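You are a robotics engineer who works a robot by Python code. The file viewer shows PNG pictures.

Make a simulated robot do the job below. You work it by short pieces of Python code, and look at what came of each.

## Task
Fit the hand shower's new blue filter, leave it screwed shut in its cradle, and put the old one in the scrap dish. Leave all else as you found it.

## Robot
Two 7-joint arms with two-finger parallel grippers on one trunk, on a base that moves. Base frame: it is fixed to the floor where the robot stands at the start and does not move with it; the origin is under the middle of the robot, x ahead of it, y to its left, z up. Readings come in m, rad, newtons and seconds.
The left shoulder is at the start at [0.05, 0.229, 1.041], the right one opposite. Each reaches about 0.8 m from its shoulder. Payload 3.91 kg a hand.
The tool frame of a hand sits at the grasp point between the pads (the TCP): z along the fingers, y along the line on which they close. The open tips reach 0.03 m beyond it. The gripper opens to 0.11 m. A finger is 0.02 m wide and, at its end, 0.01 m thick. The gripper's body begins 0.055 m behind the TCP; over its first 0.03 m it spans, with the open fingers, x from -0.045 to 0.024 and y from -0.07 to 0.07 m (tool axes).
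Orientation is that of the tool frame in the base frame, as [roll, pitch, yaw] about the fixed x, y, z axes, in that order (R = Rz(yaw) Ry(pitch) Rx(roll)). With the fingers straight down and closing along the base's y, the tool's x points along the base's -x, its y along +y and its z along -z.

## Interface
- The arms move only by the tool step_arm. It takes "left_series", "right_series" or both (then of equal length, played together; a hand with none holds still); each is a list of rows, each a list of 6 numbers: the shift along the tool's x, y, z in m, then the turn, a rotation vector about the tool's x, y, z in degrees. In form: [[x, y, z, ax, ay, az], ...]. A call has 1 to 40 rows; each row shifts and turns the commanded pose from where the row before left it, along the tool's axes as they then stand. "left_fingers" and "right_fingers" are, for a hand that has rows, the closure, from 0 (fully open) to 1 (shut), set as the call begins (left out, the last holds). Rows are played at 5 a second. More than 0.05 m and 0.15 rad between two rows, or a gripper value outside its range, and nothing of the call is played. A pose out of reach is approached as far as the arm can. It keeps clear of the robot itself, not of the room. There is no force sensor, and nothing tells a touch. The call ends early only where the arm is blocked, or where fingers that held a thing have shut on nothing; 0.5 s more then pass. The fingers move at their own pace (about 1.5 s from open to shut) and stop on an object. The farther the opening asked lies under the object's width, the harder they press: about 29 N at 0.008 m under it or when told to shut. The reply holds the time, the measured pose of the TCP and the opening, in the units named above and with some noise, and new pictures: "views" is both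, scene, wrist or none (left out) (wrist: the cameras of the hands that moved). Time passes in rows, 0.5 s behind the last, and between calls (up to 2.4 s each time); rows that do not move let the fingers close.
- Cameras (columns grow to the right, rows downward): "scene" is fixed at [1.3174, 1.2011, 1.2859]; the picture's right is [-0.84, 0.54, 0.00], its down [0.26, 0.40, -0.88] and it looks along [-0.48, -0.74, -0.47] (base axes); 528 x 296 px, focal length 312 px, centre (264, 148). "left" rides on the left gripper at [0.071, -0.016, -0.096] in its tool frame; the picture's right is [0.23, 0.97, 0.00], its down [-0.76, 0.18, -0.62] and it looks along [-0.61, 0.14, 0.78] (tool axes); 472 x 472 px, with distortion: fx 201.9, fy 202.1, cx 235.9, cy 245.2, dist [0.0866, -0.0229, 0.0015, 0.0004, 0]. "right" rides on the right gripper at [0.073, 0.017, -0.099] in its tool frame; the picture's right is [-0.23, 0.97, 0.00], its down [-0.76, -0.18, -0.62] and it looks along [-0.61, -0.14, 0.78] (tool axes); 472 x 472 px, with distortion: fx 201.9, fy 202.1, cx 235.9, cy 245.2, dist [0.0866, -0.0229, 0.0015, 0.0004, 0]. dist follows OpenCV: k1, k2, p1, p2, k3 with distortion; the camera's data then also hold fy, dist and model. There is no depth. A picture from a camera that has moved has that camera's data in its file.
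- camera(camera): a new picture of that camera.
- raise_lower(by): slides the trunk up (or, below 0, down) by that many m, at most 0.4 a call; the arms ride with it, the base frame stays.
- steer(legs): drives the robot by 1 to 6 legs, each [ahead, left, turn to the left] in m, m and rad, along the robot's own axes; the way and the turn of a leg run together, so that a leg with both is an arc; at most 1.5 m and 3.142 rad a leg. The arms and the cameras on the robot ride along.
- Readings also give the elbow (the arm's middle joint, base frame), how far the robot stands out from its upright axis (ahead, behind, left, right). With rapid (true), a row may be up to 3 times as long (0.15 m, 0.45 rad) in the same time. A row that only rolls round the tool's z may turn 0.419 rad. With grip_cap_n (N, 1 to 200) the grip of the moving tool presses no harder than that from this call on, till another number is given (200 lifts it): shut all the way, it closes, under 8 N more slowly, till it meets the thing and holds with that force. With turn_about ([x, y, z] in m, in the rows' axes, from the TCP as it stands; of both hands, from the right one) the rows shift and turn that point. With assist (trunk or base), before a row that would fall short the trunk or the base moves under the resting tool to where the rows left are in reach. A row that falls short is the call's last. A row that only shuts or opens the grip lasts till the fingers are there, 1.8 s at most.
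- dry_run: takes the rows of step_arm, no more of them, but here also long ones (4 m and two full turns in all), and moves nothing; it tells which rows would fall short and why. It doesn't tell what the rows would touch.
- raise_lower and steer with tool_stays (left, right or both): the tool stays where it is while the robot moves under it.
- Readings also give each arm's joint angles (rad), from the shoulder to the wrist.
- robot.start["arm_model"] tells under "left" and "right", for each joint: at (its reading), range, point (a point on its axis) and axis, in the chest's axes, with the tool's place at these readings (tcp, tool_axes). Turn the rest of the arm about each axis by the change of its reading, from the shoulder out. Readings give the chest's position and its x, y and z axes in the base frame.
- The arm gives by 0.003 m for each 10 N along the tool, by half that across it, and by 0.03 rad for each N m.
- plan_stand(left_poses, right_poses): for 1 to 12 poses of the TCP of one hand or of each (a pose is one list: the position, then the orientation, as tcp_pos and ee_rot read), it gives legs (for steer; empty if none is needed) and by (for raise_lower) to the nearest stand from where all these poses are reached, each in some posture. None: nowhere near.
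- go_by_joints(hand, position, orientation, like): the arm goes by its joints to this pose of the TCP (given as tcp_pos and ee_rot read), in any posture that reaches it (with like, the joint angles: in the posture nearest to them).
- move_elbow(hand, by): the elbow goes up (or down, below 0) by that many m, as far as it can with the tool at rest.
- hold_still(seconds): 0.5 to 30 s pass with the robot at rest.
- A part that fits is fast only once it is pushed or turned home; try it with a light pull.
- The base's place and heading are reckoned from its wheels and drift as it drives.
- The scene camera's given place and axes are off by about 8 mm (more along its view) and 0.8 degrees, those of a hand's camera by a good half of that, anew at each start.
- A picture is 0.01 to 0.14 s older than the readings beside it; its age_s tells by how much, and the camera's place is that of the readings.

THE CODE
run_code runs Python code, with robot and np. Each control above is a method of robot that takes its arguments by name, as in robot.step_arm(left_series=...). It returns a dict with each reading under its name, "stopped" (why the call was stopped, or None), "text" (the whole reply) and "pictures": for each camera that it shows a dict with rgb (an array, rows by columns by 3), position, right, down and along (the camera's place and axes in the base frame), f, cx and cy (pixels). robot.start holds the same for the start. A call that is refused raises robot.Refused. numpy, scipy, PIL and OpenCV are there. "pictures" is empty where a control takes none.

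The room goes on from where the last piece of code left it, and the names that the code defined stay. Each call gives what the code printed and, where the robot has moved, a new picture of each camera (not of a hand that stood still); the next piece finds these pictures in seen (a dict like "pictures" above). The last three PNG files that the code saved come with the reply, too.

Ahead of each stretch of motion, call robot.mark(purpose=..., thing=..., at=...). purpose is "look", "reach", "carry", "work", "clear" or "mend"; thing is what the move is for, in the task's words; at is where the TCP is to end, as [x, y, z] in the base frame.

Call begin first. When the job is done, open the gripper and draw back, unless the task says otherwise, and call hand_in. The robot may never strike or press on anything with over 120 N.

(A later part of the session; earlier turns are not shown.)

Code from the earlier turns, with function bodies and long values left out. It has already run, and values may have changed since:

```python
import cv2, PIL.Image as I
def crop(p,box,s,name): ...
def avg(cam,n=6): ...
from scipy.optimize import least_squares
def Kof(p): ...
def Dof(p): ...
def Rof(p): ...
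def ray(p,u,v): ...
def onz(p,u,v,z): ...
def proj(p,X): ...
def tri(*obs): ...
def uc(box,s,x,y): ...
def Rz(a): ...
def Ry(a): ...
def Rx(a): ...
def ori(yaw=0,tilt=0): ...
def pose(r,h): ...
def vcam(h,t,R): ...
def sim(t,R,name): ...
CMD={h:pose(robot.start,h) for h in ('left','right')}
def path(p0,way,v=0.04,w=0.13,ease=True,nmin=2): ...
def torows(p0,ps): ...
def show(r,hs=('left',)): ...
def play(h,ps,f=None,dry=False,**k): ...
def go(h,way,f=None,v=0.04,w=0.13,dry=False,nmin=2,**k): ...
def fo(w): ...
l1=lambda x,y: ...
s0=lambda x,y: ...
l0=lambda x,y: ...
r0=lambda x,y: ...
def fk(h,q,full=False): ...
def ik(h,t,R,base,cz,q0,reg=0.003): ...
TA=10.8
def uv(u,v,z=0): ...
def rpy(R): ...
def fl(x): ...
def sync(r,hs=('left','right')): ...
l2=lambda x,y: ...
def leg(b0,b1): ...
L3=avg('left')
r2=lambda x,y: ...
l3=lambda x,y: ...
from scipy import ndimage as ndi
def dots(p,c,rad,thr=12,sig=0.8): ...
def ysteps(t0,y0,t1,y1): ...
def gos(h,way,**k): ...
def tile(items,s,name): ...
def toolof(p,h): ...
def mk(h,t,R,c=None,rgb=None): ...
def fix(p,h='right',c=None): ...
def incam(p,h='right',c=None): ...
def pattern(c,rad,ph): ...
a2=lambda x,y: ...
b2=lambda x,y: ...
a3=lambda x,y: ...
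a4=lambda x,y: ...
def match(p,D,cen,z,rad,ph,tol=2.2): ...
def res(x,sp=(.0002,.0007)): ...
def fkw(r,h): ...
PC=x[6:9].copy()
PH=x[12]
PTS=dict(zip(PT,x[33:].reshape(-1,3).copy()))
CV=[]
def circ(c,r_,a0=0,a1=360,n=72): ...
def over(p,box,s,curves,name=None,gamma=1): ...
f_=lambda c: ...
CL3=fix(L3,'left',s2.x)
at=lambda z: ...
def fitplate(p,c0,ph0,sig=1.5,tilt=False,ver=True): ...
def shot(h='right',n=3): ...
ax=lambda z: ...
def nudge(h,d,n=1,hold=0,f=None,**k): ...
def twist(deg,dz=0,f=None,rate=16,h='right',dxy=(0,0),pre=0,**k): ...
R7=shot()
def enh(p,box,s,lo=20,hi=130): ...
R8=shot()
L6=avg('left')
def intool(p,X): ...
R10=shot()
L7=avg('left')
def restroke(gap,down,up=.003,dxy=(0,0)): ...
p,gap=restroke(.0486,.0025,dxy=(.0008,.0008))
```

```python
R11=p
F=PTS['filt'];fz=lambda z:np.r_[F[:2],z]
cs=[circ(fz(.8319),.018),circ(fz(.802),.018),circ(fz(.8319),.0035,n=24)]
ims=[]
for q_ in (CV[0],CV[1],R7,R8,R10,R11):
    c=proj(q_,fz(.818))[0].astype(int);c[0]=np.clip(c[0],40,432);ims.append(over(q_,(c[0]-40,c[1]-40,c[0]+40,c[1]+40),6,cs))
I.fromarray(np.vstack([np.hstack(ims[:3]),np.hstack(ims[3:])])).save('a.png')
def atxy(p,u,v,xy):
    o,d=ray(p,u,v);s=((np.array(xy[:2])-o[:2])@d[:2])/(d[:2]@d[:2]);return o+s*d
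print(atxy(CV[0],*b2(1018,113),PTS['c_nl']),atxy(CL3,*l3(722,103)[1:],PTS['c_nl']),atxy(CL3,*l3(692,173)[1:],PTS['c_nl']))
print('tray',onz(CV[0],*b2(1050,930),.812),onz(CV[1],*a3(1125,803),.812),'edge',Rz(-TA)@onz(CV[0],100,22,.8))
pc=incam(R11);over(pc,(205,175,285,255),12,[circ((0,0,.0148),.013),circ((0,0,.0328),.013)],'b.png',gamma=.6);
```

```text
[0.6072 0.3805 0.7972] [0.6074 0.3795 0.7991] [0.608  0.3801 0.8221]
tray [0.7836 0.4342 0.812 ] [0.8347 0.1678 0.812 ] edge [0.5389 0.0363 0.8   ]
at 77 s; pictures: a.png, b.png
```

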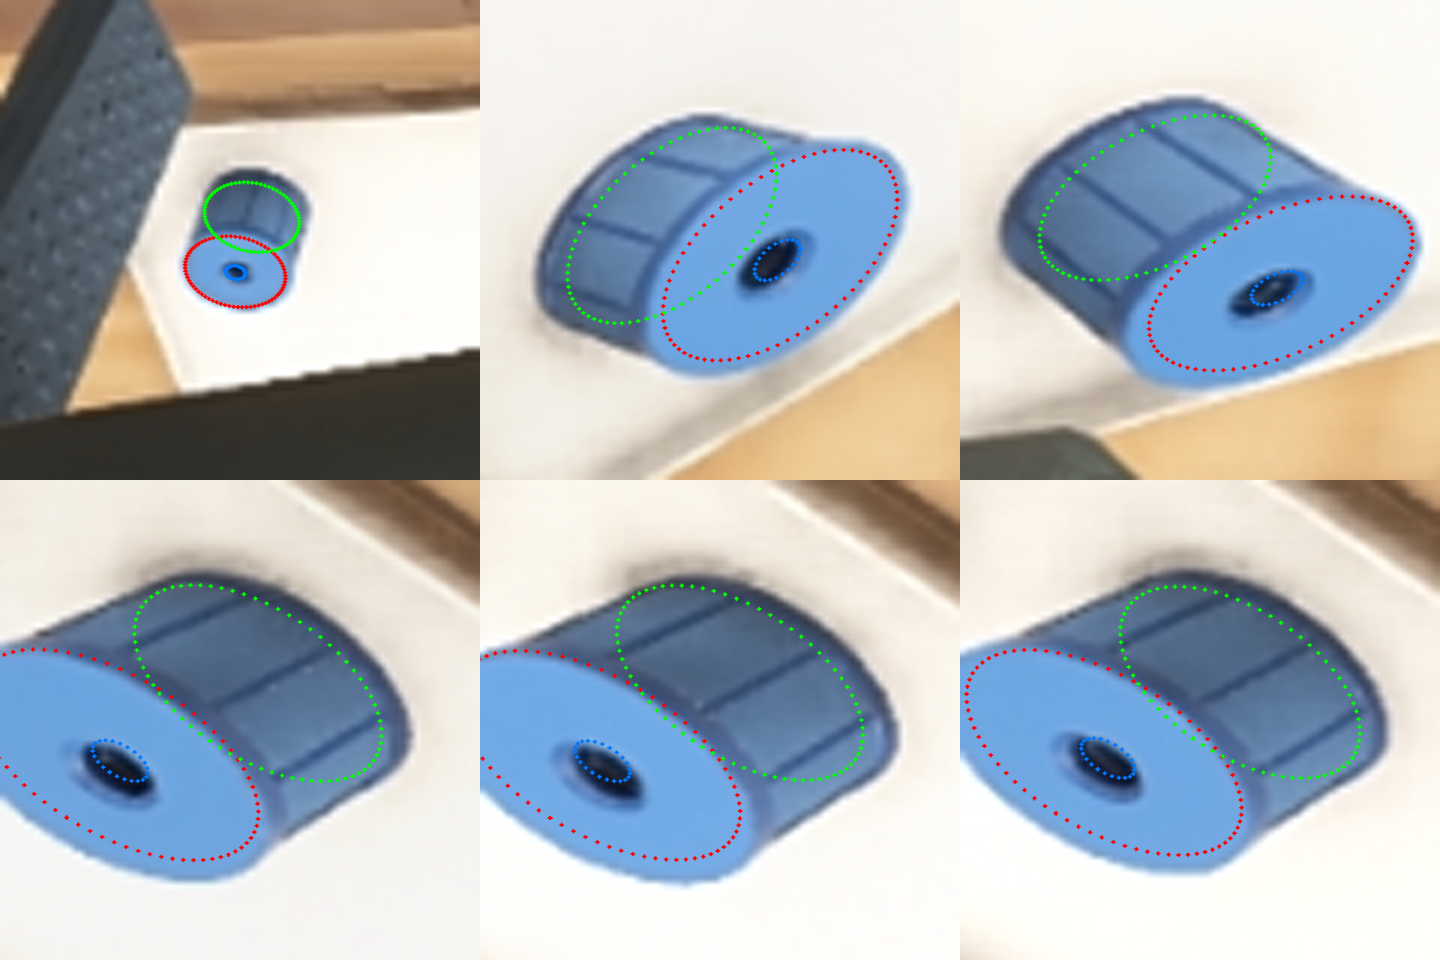

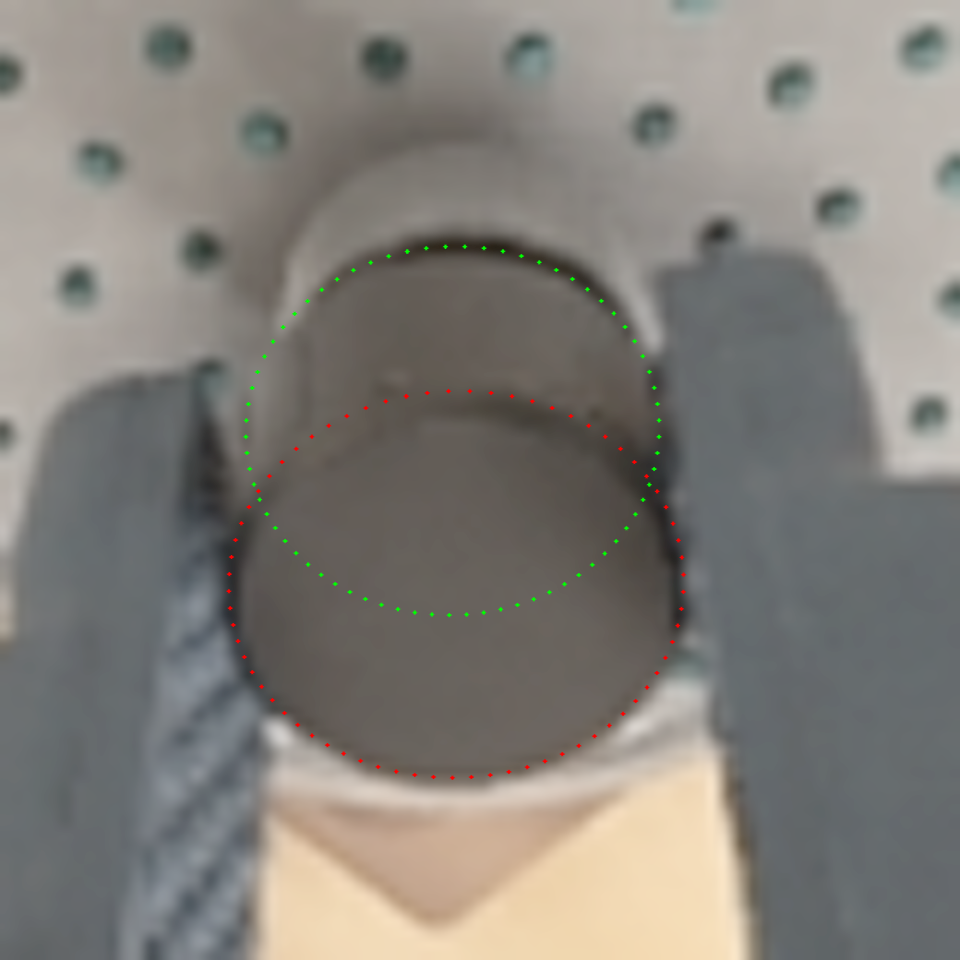

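```python
from scipy.spatial import ConvexHull
def bluec(p,c,w=50,s=4):
    x0,y0=max(0,int(c[0])-w),max(0,int(c[1])-w);im=cv2.resize(p['rgb'][y0:y0+2*w,x0:x0+2*w].astype(np.float32),None,fx=s,fy=s,interpolation=cv2.INTER_CUBIC)
    m=((im[...,2]-im[...,0])>8)&(im[...,0]<165)
    lab,n=ndi.label(m);m=ndi.binary_fill_holes(lab==np.argmax(np.bincount(lab.ravel())[1:])+1)
    C=max(cv2.findContours(m.astype(np.uint8),0,1)[0],key=len)[:,0][::4];C=(C+.5)/s-.5+[x0,y0]
    return C[(C[:,0]>1.5)&(C[:,0]<469.5)]
def sildist(p,C,P):
    h=ConvexHull(proj(p,P)).equations;return (C@h[:,:2].T+h[:,2]).max(1)
cyl=lambda x,y,z0,z1,r_:np.r_[circ((x,y,z0),r_),circ((x,y,z1),r_)]
VV=(CV[0],CV[1],R7,R8,R10,R11);CC=[bluec(v,proj(v,fz(.818))[0]) for v in VV]
s=least_squares(lambda x:np.concatenate([sildist(v,C,cyl(*x)) for v,C in zip(VV,CC)]),[*F[:2],.8,.832,.02],x_scale=.001,loss='soft_l1',diff_step=1e-5);print(s.x,np.std(s.fun))
NP=np.array([.84,.292])
t0=CMD['right'][0]
WN=[(t0+[0,0,.025],ori(68)),(t0+[.02,-.004,.035],ori(62)),((.80,.30,.93),ori(28)),((*NP,.88),ori(16)),((*NP,.848),ori(15))]
print(go('right',WN,dry=True,v=.025))
print(go('right',WN[:3]+[((.835,.365,.88),ori(10)),((.835,.365,.838),ori(10))],dry=True,v=.025))
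print(go('right',WN[:3]+[((.82,.365,.88),ori(10)),((.82,.365,.838),ori(10))],dry=True,v=.025))
```

```text
[0.8722 0.219  0.8011 0.8365 0.0196] 11.670420574521618
every row is in reach
every row is in reach
every row is in reach
at 77 s; pictures: scene
```

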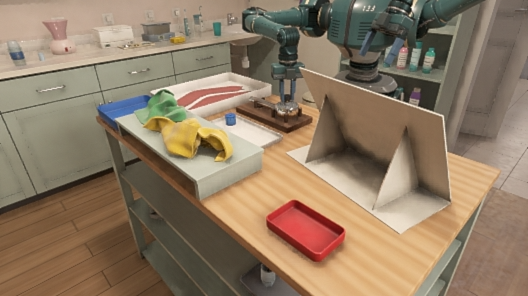

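```python
s=least_squares(lambda x:np.concatenate([sildist(v,C,cyl(*x)) for v,C in list(zip(VV,CC))[1:]]),[*F[:2],.8,.832,.02],x_scale=.001,loss='soft_l1',diff_step=1e-5);print(s.x,np.std(s.fun))
NP=np.array([.84,.305])
WN=[(t0+[0,0,.025],ori(68)),(t0+[.02,-.003,.033],ori(62)),((.80,.31,.935),ori(28)),((*NP,.885),ori(16)),((*NP,.848),ori(15))]
robot.mark(purpose='carry',thing="hand shower's nut",at=[.84,.305,.834])
r=gos('right',WN,v=.025)
R12=shot();print(R12['tool'][0],r['chest position']);L8=avg('left');crop(L8,(50,85,210,235),8,'b.png');crop(R12,(60,0,400,290),4,'a.png')
```

```text
[0.872  0.2194 0.8014 0.8367 0.0195] 0.7072520135070319
t 79.9 stopped None
right [0.8379 0.3074 0.8448] err mm [-2.1  2.4 -3.2] rot err [0.02 0.06 0.22] w 0.0258 q [1.436, 0.195, -1.669, 0.773, -1.574, 1.393, -2.494] elb [0.6439, 0.0853, 1.0876]
[0.8388 0.3062 0.844 ] [0.2203, 0.2259, 1.1316]
at 80 s; pictures: scene, right, b.png, a.png
```

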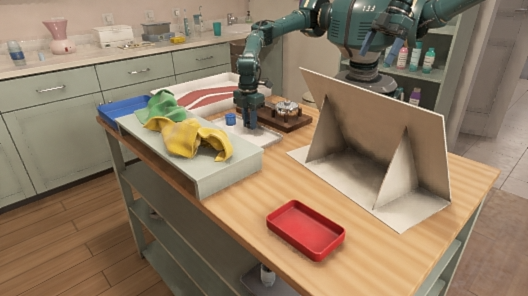

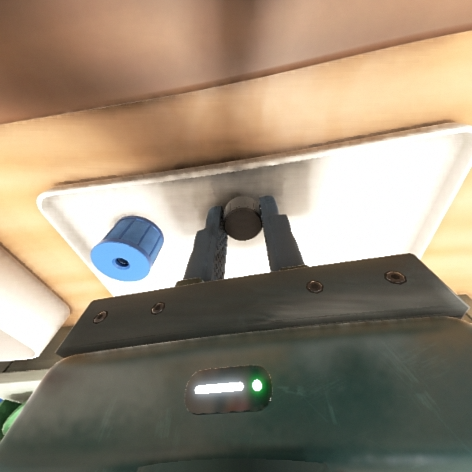

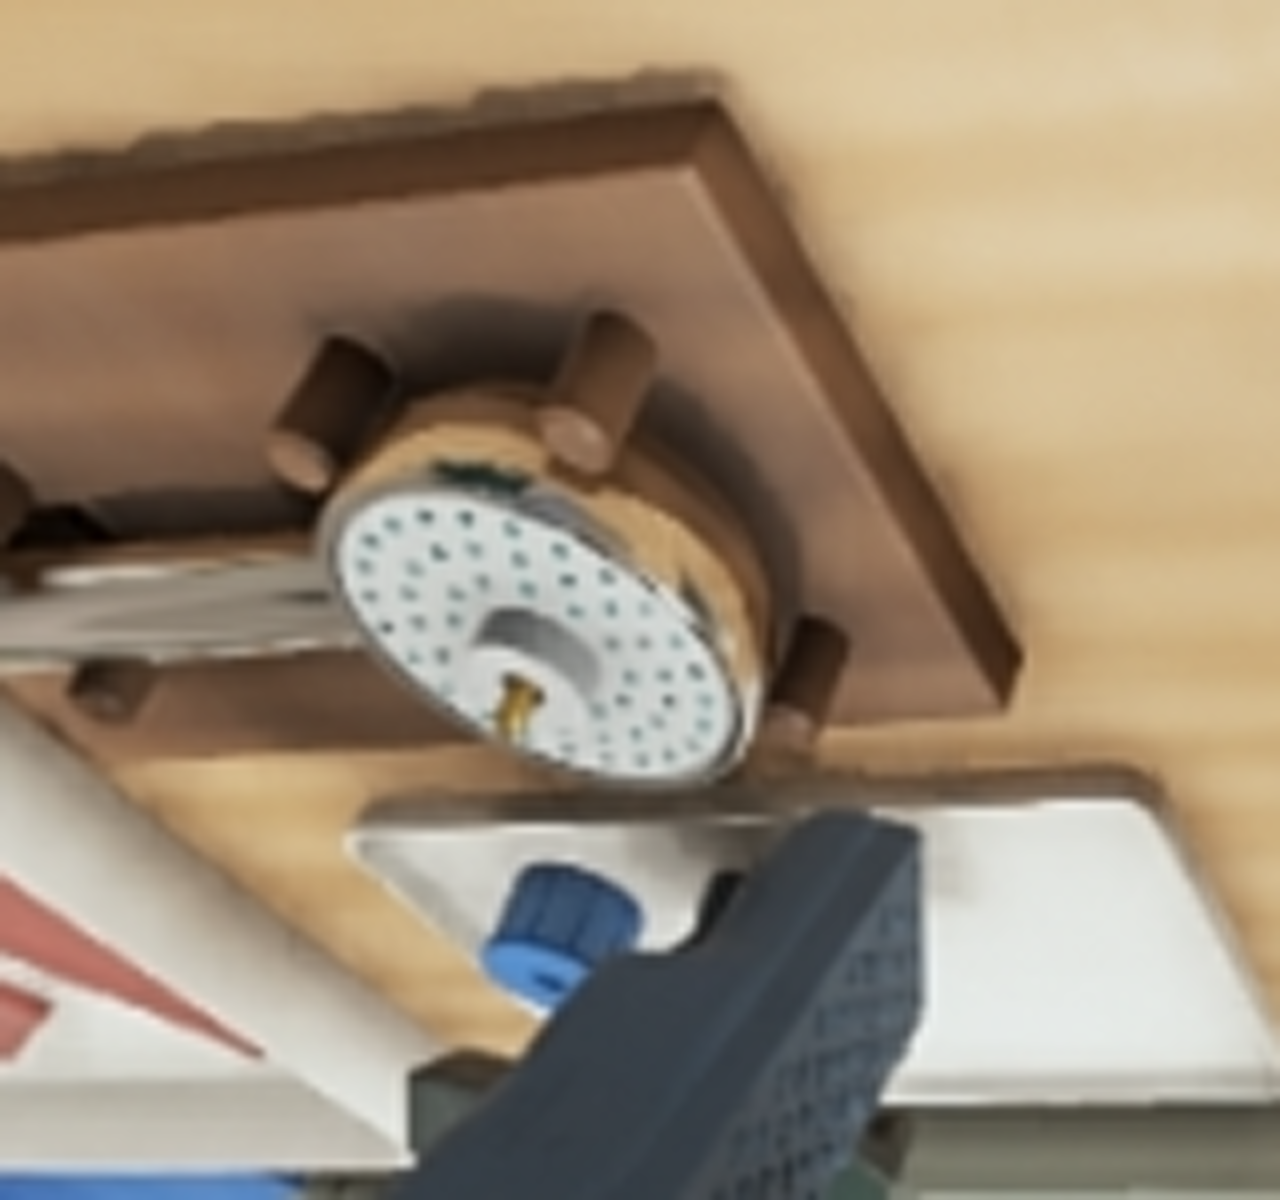

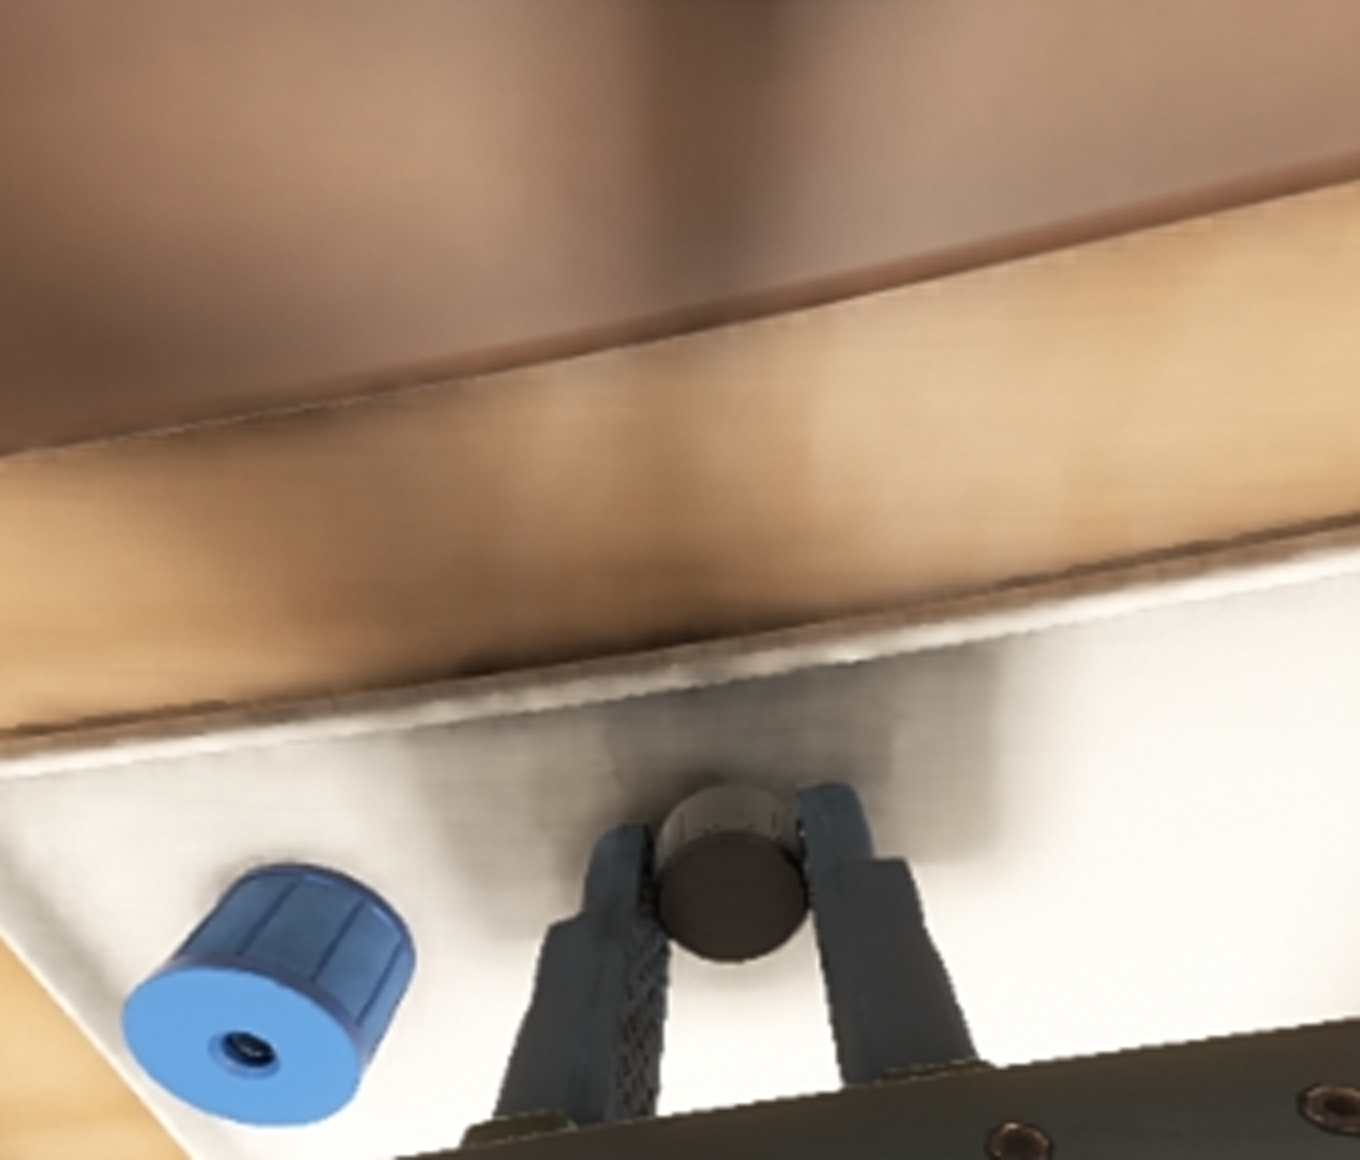

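```python
C12=bluec(R12,(127,248),42)
VV2=list(VV[1:])+[R12];CC2=CC[1:]+[C12]
def ff(x):
    out=[x[5:]/.0007*3]
    for i,(v,C) in enumerate(zip(VV2,CC2)): out.append(sildist(v,C,cyl(*x[:5])+x[5+3*i:8+3*i])/.3)
    return np.concatenate(out)
s=least_squares(ff,np.r_[.873,.219,.8,.835,.02,np.zeros(18)],x_scale=.001,loss='soft_l1');print(s.x[:5],s.x[5:].reshape(-1,3),np.std(s.fun[18:])*.3)
FX=s.x[:5].copy();over(R12,(80,205,175,290),12,[cyl(*FX)+s.x[-3:]],'a.png');
```

```text
[0.8722 0.2193 0.8012 0.8366 0.0195] [[-0.0004  0.0008  0.0002]
 [-0.0019  0.001  -0.    ]
 [ 0.0009 -0.0004 -0.0001]
 [ 0.0013  0.0003 -0.0008]
 [ 0.0003 -0.0007 -0.    ]
 [-0.0004 -0.0009  0.0003]] 0.2688795075516319
at 80 s; pictures: a.png
```

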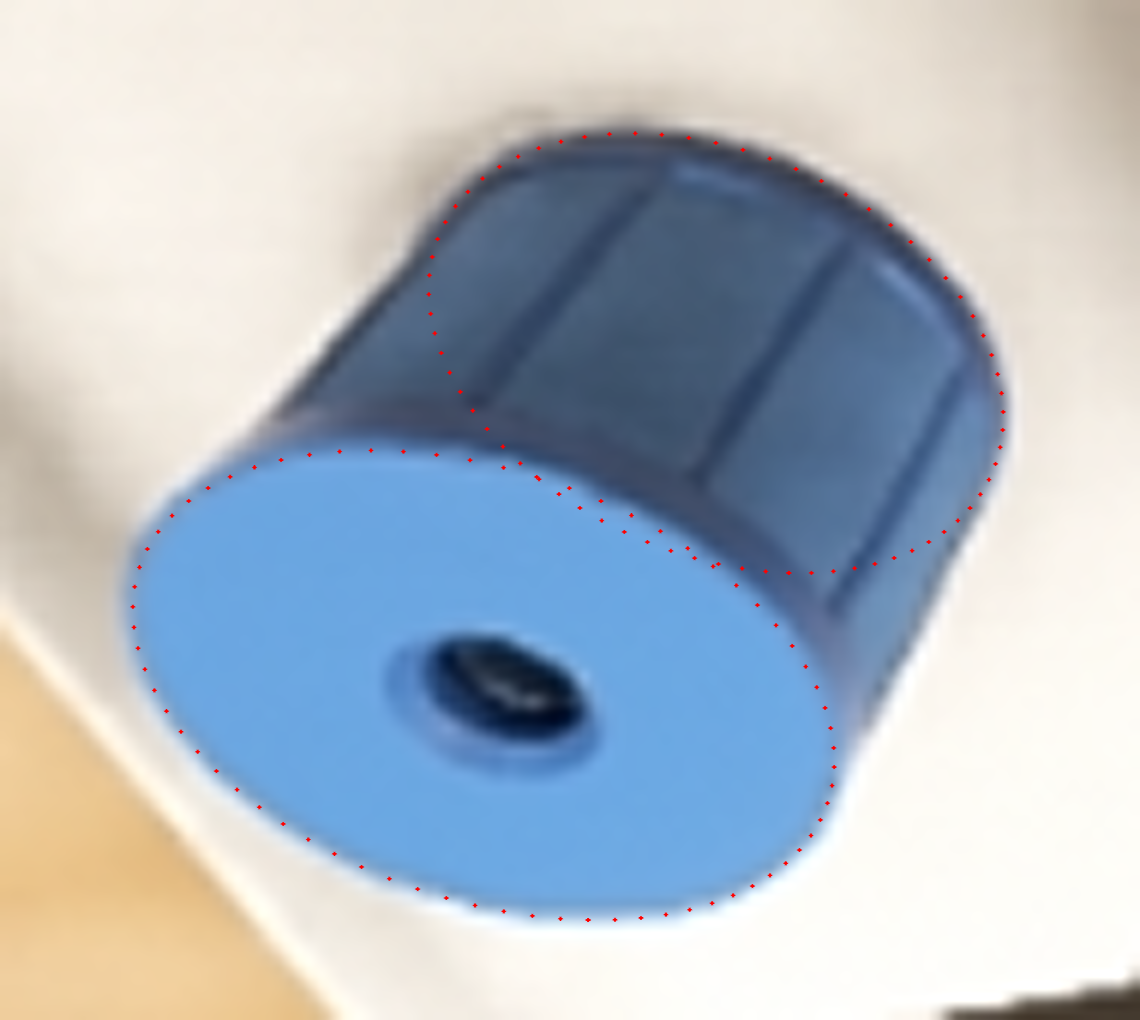

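```python
CMD['right']=(CMD['right'][0]+[-.0005,.0007,-.003],CMD['right'][1])
r=gos('right',[(CMD['right'][0]+[0,0,-.0098],ori(15))],v=.005)
p=shot();print(p['tool'][0]);NUTCMD=CMD['right'][0].copy();R13=p
robot.mark(purpose='clear',thing="hand shower's nut",at=fl(NUTCMD))
r=nudge('right',(0,0,0),1,f=fo(.042))
R14=shot()
robot.mark(purpose='reach',thing="hand shower's face plate",at=[.688,.325,.9025])
t0=CMD['right'][0]
r=gos('right',[(t0+[0,0,.05],ori(15)),((.79,.311,.935),ori(15)),((.705,.323,.95),ori(15)),((.688,.325,.94),ori(15)),((.688,.325,.918),ori(15))],v=.025)
R15=shot();xx=fitplate(R15,PC,PH)
crop(R15,(150,110,350,290),6,'a.png');tile([(R12,(190,170,300,270)),(R13,(190,170,300,270)),(R14,(190,170,300,270))],4,'b.png')
```

```text
t 80.9 stopped None
right [0.8399 0.307  0.8361] err mm [0.4 1.3 0.9] rot err [0.02 0.06 0.22] w 0.0258 q [1.422, 0.187, -1.67, 0.75, -1.576, 1.379, -2.506] elb [0.6398, 0.089, 1.0841]
[0.8379 0.3051 0.8358]
t 81.7 stopped None
right [0.8399 0.307  0.8361] err mm [0.4 1.3 0.9] rot err [0.02 0.06 0.22] w 0.0422 q [1.421, 0.187, -1.67, 0.75, -1.576, 1.377, -2.506] elb [0.6415, 0.0886, 1.0834]
t 84.6 stopped None
right [0.6858 0.3266 0.9171] err mm [-2.2  1.6 -0.9] rot err [0.02 0.06 0.22] w 0.0422 q [1.587, 0.382, -1.667, 1.574, -1.553, 1.48, -1.888] elb [0.6507, 0.0307, 1.135]
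plate n 42 rms 0.19 world [0.6884 0.3245 0.8706] ph [101.82] in tool mm [-1.4595 -1.4845 46.8496]
at 85 s; pictures: scene, right, a.png, b.png
```

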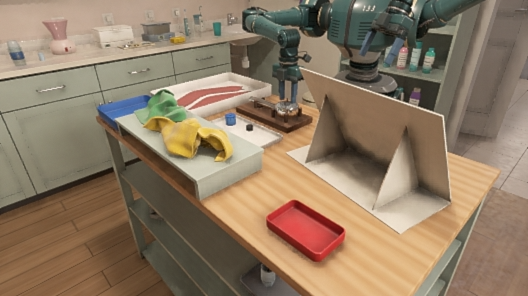

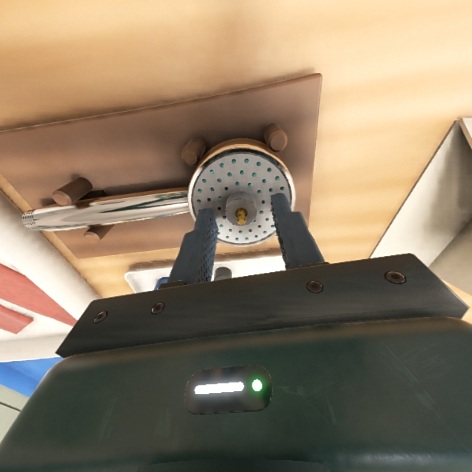

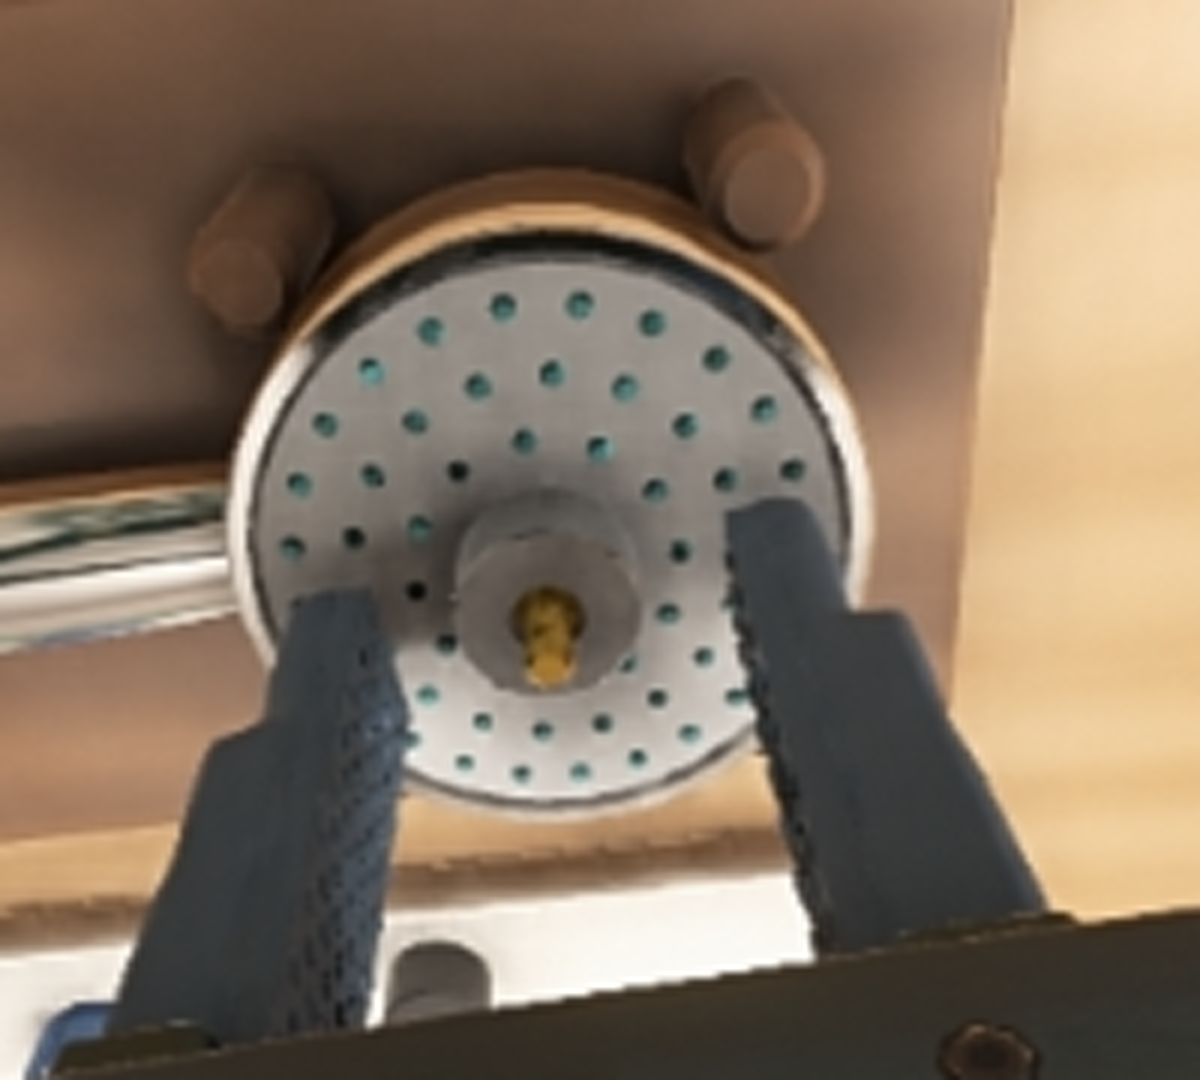

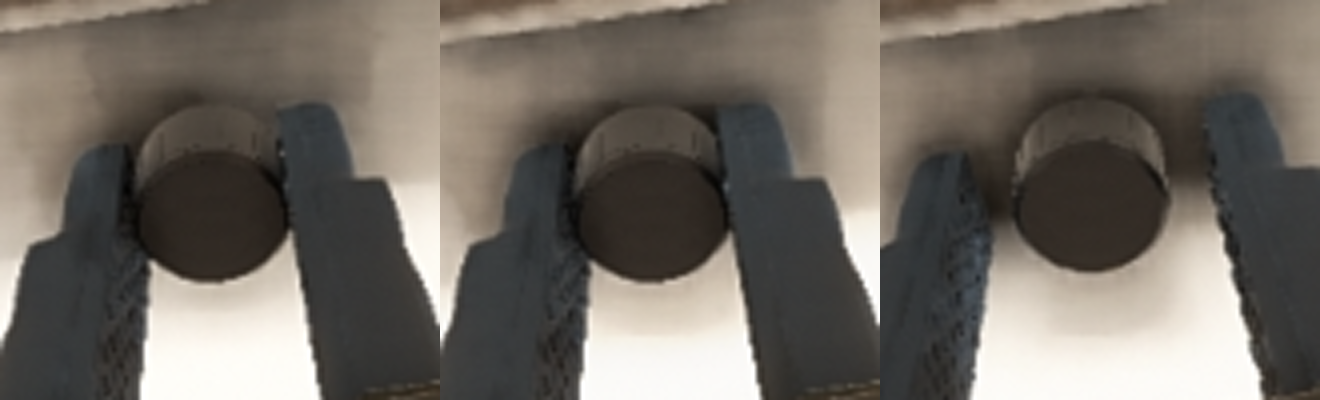

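```python
a15=lambda x,y:uc((150,110),6,x,y)
print('stud top',atxy(R15,*a15(548,668),xx),'hub top',atxy(R15,*a15(548,615),xx))
d=intool(R15,xx);t,R=CMD['right']
r=gos('right',[(t+R@[d[0],d[1],d[2]-.0325],R)],v=.006)
p=shot();d=intool(p,fitplate(p,PC,PH))
r=nudge('right',(d[0],d[1],d[2]-.0325),1,3,f=1)
R16=shot();xx=fitplate(R16,PC,PH,tilt=True);PLCMD=CMD['right'][0].copy();print(PLCMD)
crop(R16,(150,110,350,290),6,'a.png')
```

```text
stud top [0.6884 0.3246 0.8958] hub top [0.6884 0.3247 0.8829]
t 85.9 stopped None
right [0.6892 0.3246 0.9034] err mm [-0.594   0.6562 -0.2504] rot err [0.02 0.06 0.22] w 0.0422 q [1.564, 0.387, -1.681, 1.566, -1.574, 1.459, -1.901] elb [0.6512, 0.0278, 1.1264]
plate n 41 rms 0.17 world [0.6882 0.3245 0.8712] ph [101.85] in tool mm [ 1.6143  2.0788 32.994 ]
t 86.8 stopped None
right [0.6894 0.3261 0.9043] err mm [1.7034 0.5661 1.1436] rot err [0.03 0.01 0.22] w 0.0227 q [1.564, 0.384, -1.681, 1.569, -1.576, 1.459, -1.892] elb [0.65, 0.0278, 1.1257]
plate n 33 rms 0.11 world [0.6877 0.3244 0.8707] ph [101.81   0.27   0.09] in tool mm [-0.2425 -0.1711 33.1975]
[0.6877 0.3255 0.9032]
at 87 s; pictures: scene, right, a.png
```

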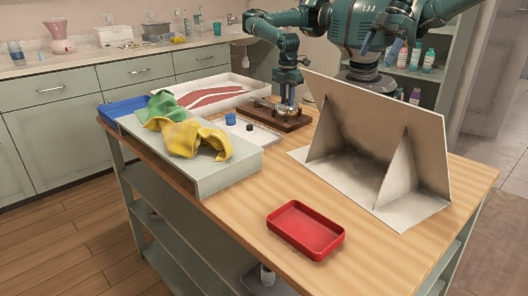

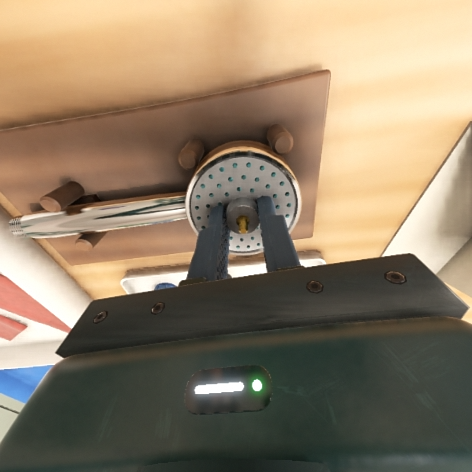

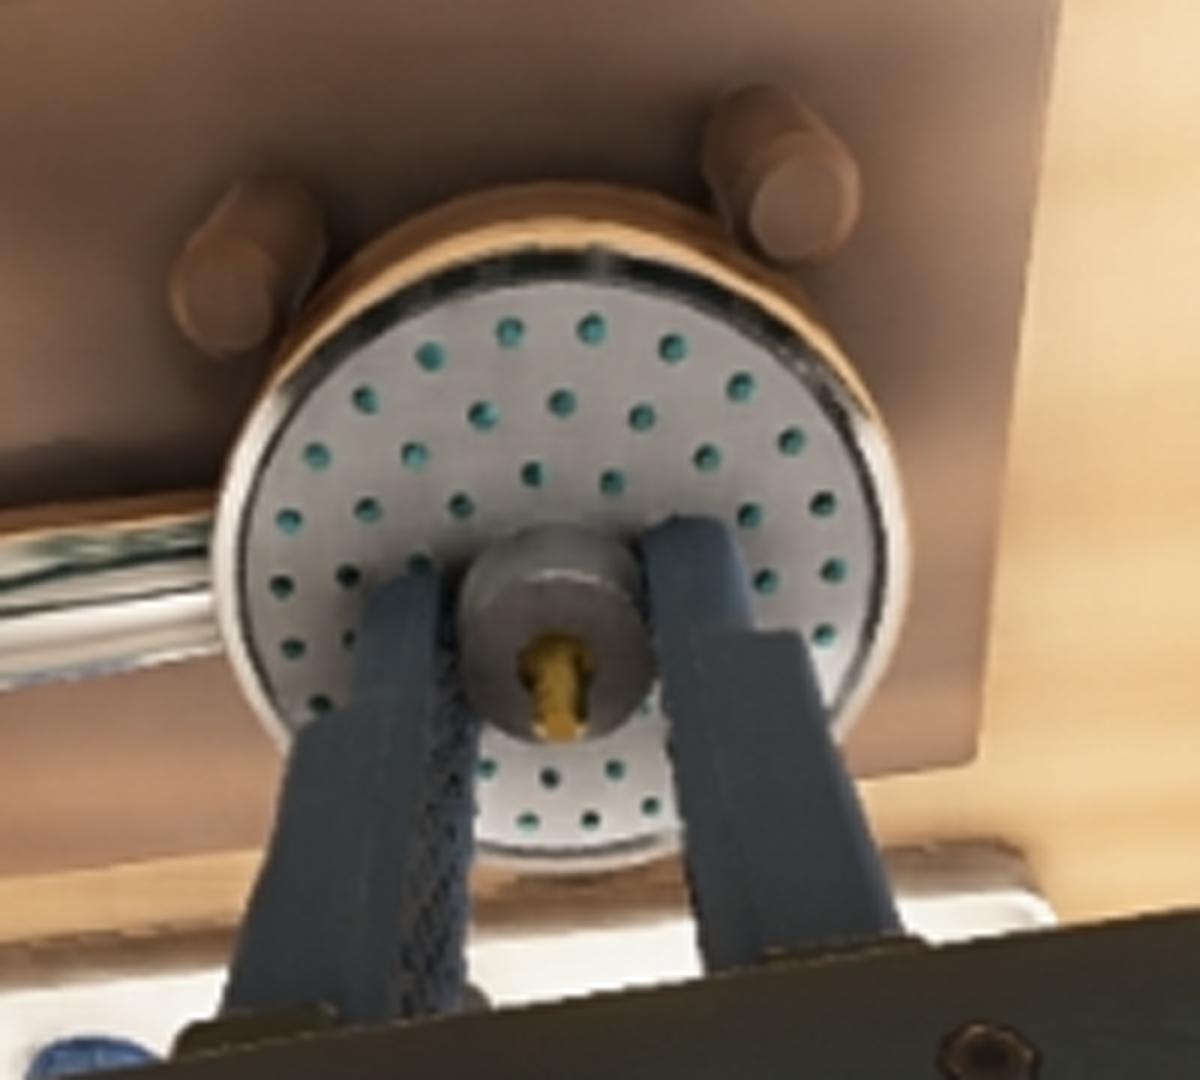

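```python
robot.mark(purpose='work',thing="hand shower's face plate (lift off)",at=fl(PLCMD+[0,0,.04]))
r=gos('right',[(PLCMD+[0,0,.012],ori(15))],v=.006)
R17=shot();xx=fitplate(R17,PC+[0,0,.012],PH,tilt=True)
crop(R17,(150,110,350,290),6,'a.png');L9=avg('left');I.fromarray(np.hstack([enh(q_,(80,125,160,205),9,0,255) for q_ in (L8,L9)])).save('b.png')
```

```text
t 88.1 stopped None
right [0.6887 0.3256 0.9152] err mm [1.0034 0.0661 0.0436] rot err [0.02 0.06 0.22] w 0.0227 q [1.581, 0.386, -1.669, 1.573, -1.559, 1.478, -1.892] elb [0.6522, 0.0284, 1.132]
plate n 34 rms 0.16 world [0.6878 0.325  0.8817] ph [101.88   0.24   0.28] in tool mm [-0.2814 -0.1804 33.2491]
at 88 s; pictures: scene, right, a.png, b.png
```

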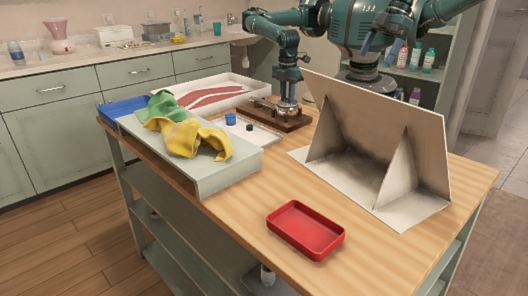

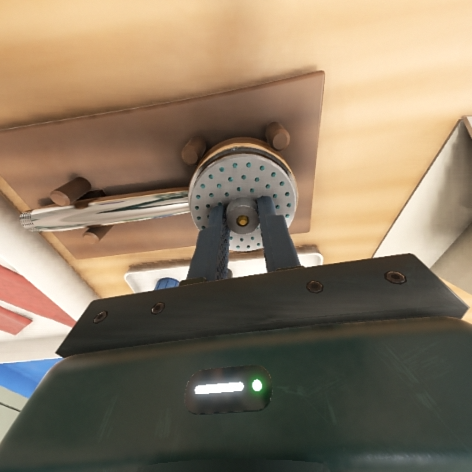

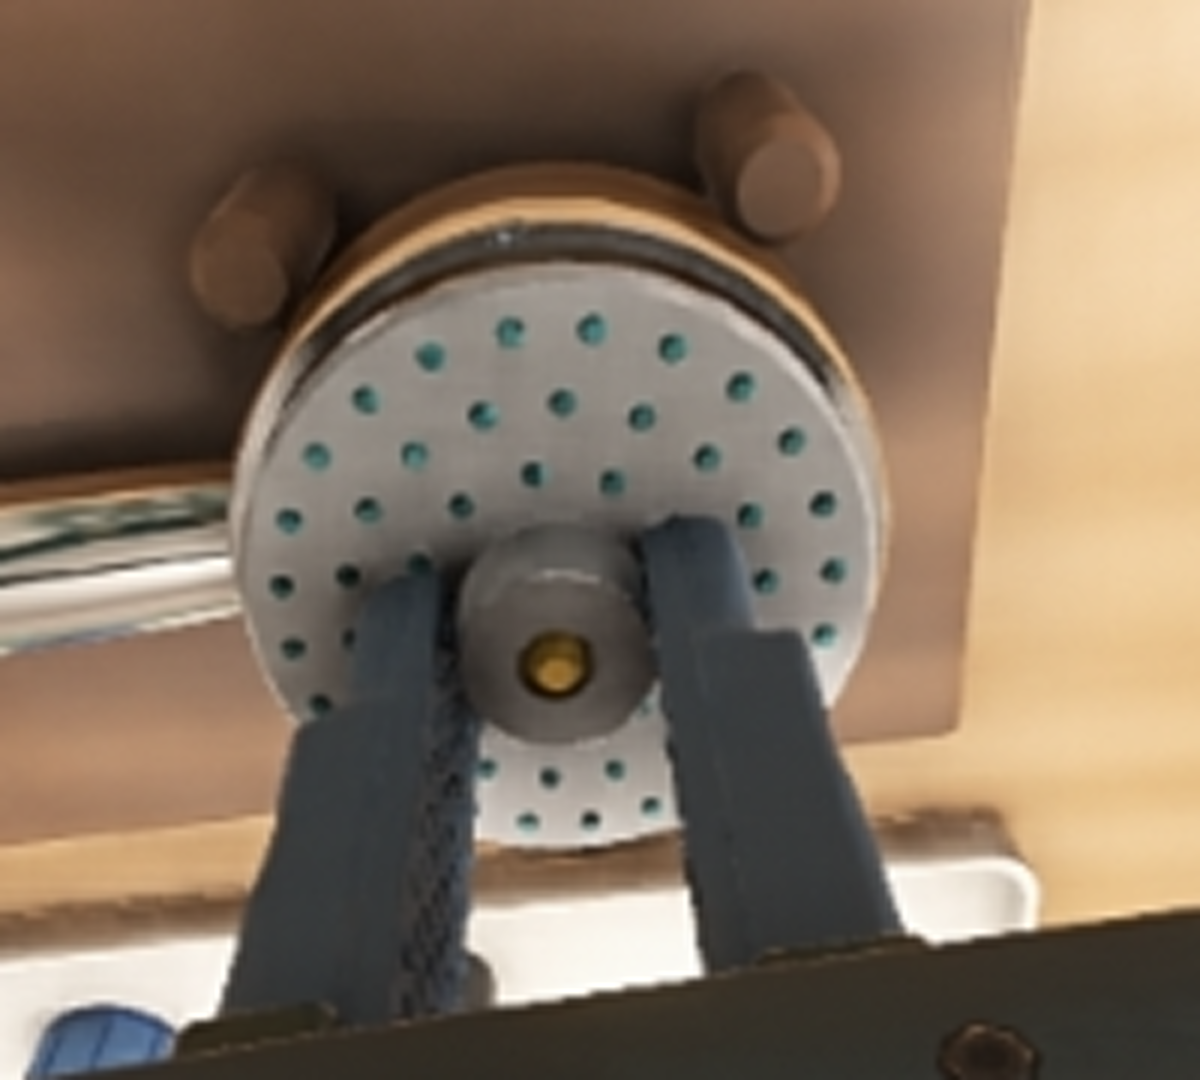

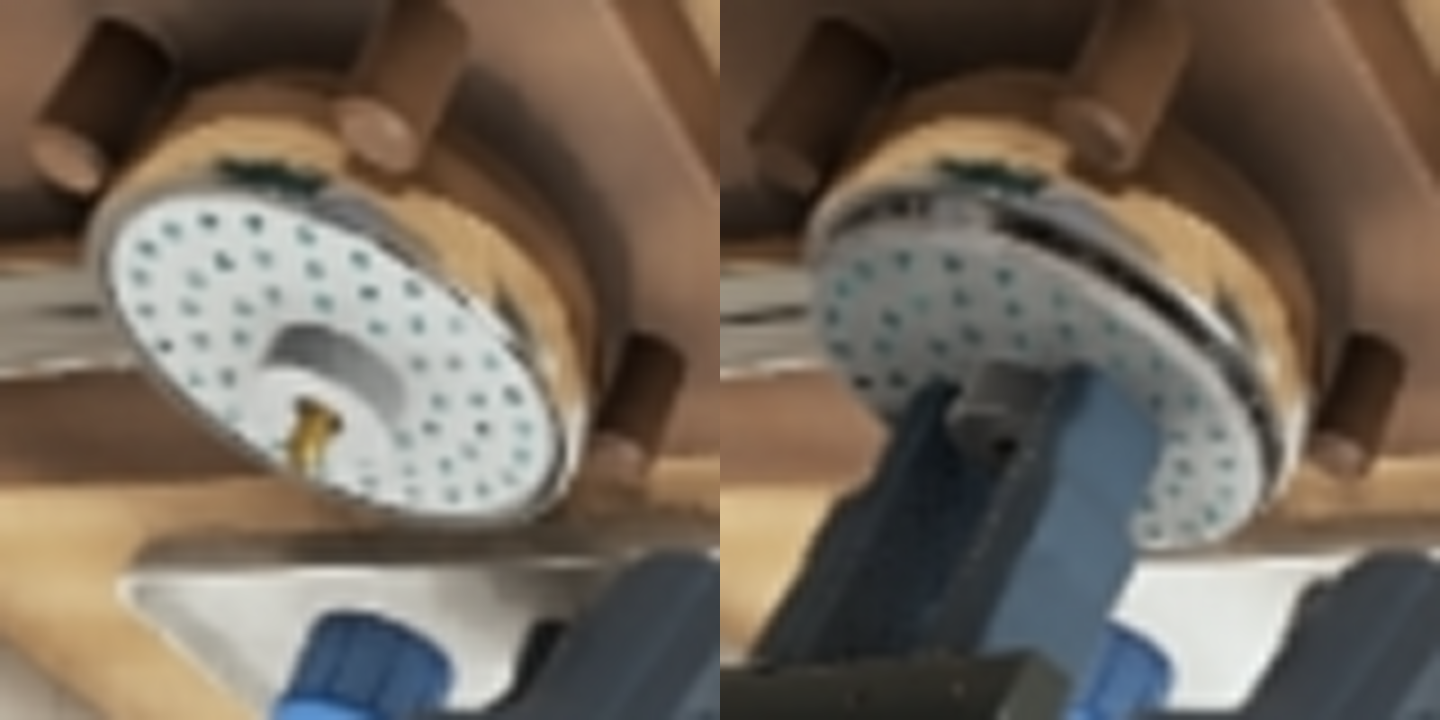

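```python
PP=uv(.607,.04)[:2];print(PP)
WP=[(PLCMD+[0,0,.045],ori(15)),(PLCMD+[-.015,-.015,.052],ori(15)),((.605,.20,.935),ori(13)),((*PP,.885),ori(11)),((*PP,.848),ori(11))]
robot.mark(purpose='carry',thing="hand shower's face plate",at=fl([*PP,.835]))
r=gos('right',WP,v=.02)
R18=shot();print(R18['tool'][0]);L10=avg('left');crop(L10,(50,85,210,235),8,'b.png');crop(R18,(0,60,472,300),3,'a.png')
```

```text
[0.5888 0.153 ]
t 91.8 stopped None
right [0.5882 0.1523 0.8462] err mm [-0.5531 -0.7319 -1.8   ] rot err [ 0.12 -0.15  0.38] w 0.0227 q [1.457, 0.951, -1.812, 2.269, -1.843, 1.36, -1.655] elb [0.6031, -0.1378, 1.1022]
[0.5892 0.1535 0.8478]
at 92 s; pictures: scene, right, b.png, a.png
```

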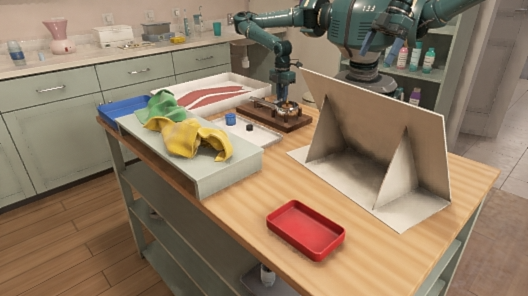

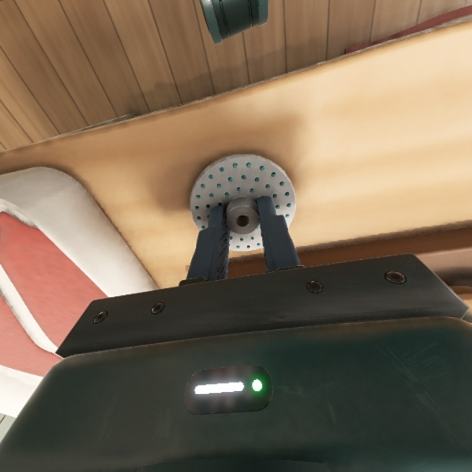

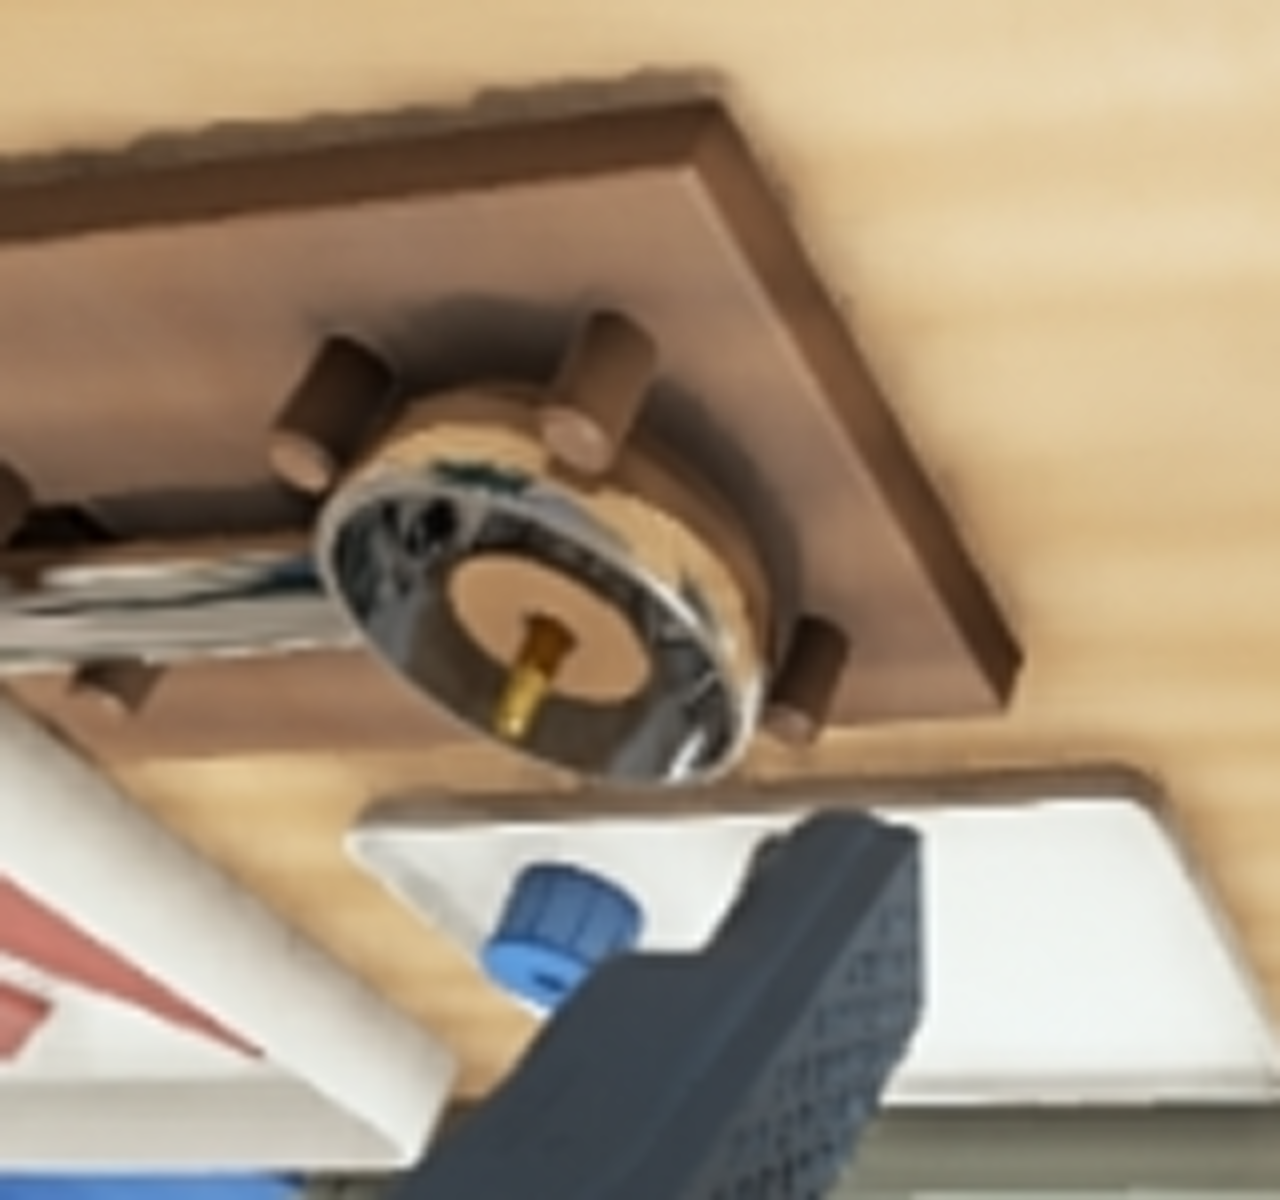

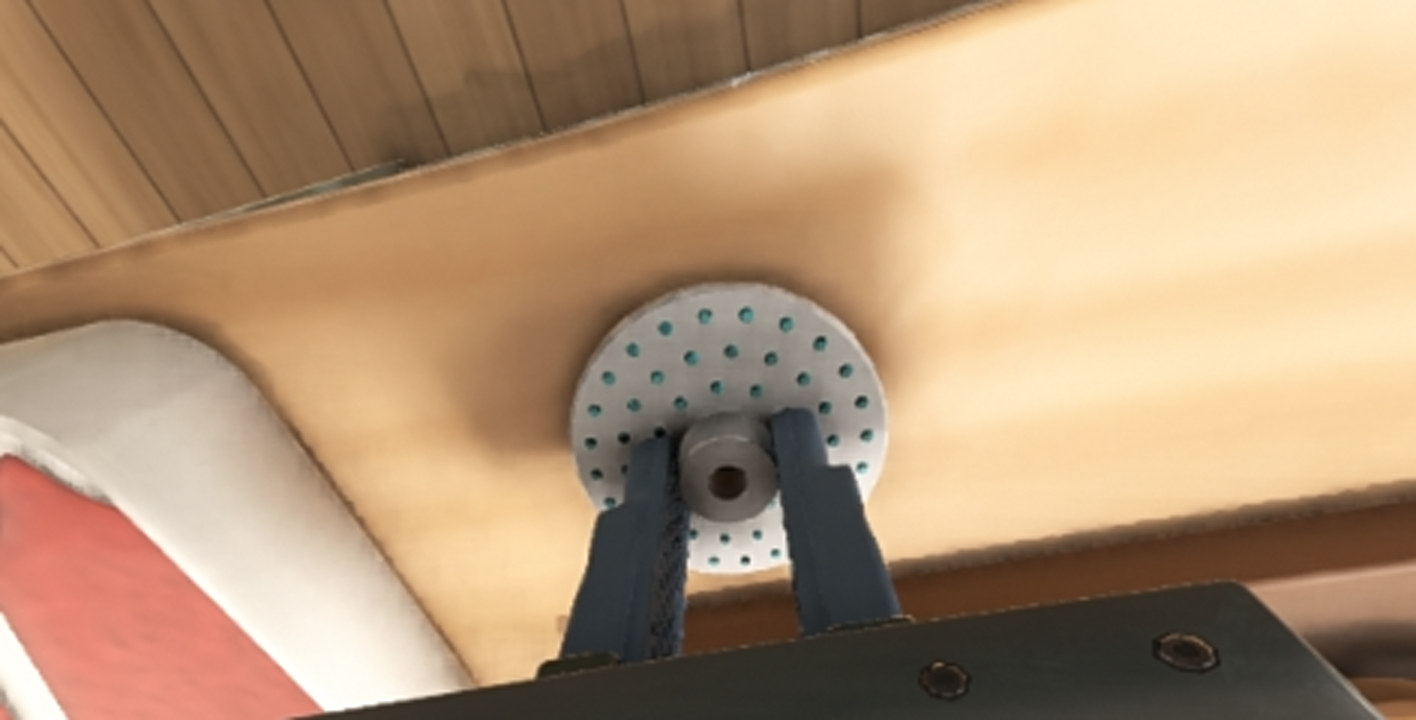

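```python
nU=Rz(11.1)@[1,0,0];u0=nU@PTS['c_nl']
for xy in ((1000,566),(1300,516),(1300,574)):
    o,d=ray(R18,*uc((0,60),3,*xy));print(o+d*(u0-o@nU)/(d@nU))
pc=incam(R18);over(pc,(180,140,310,260),10,[circ((-.0003,-.0002,.034),.0385),circ((-.0003,-.0002,.0375),.0385)],'a.png');
```

```text
[0.6361 0.2365 0.8038]
[0.621  0.3132 0.8015]
[0.6237 0.2996 0.8232]
at 92 s; pictures: a.png
```

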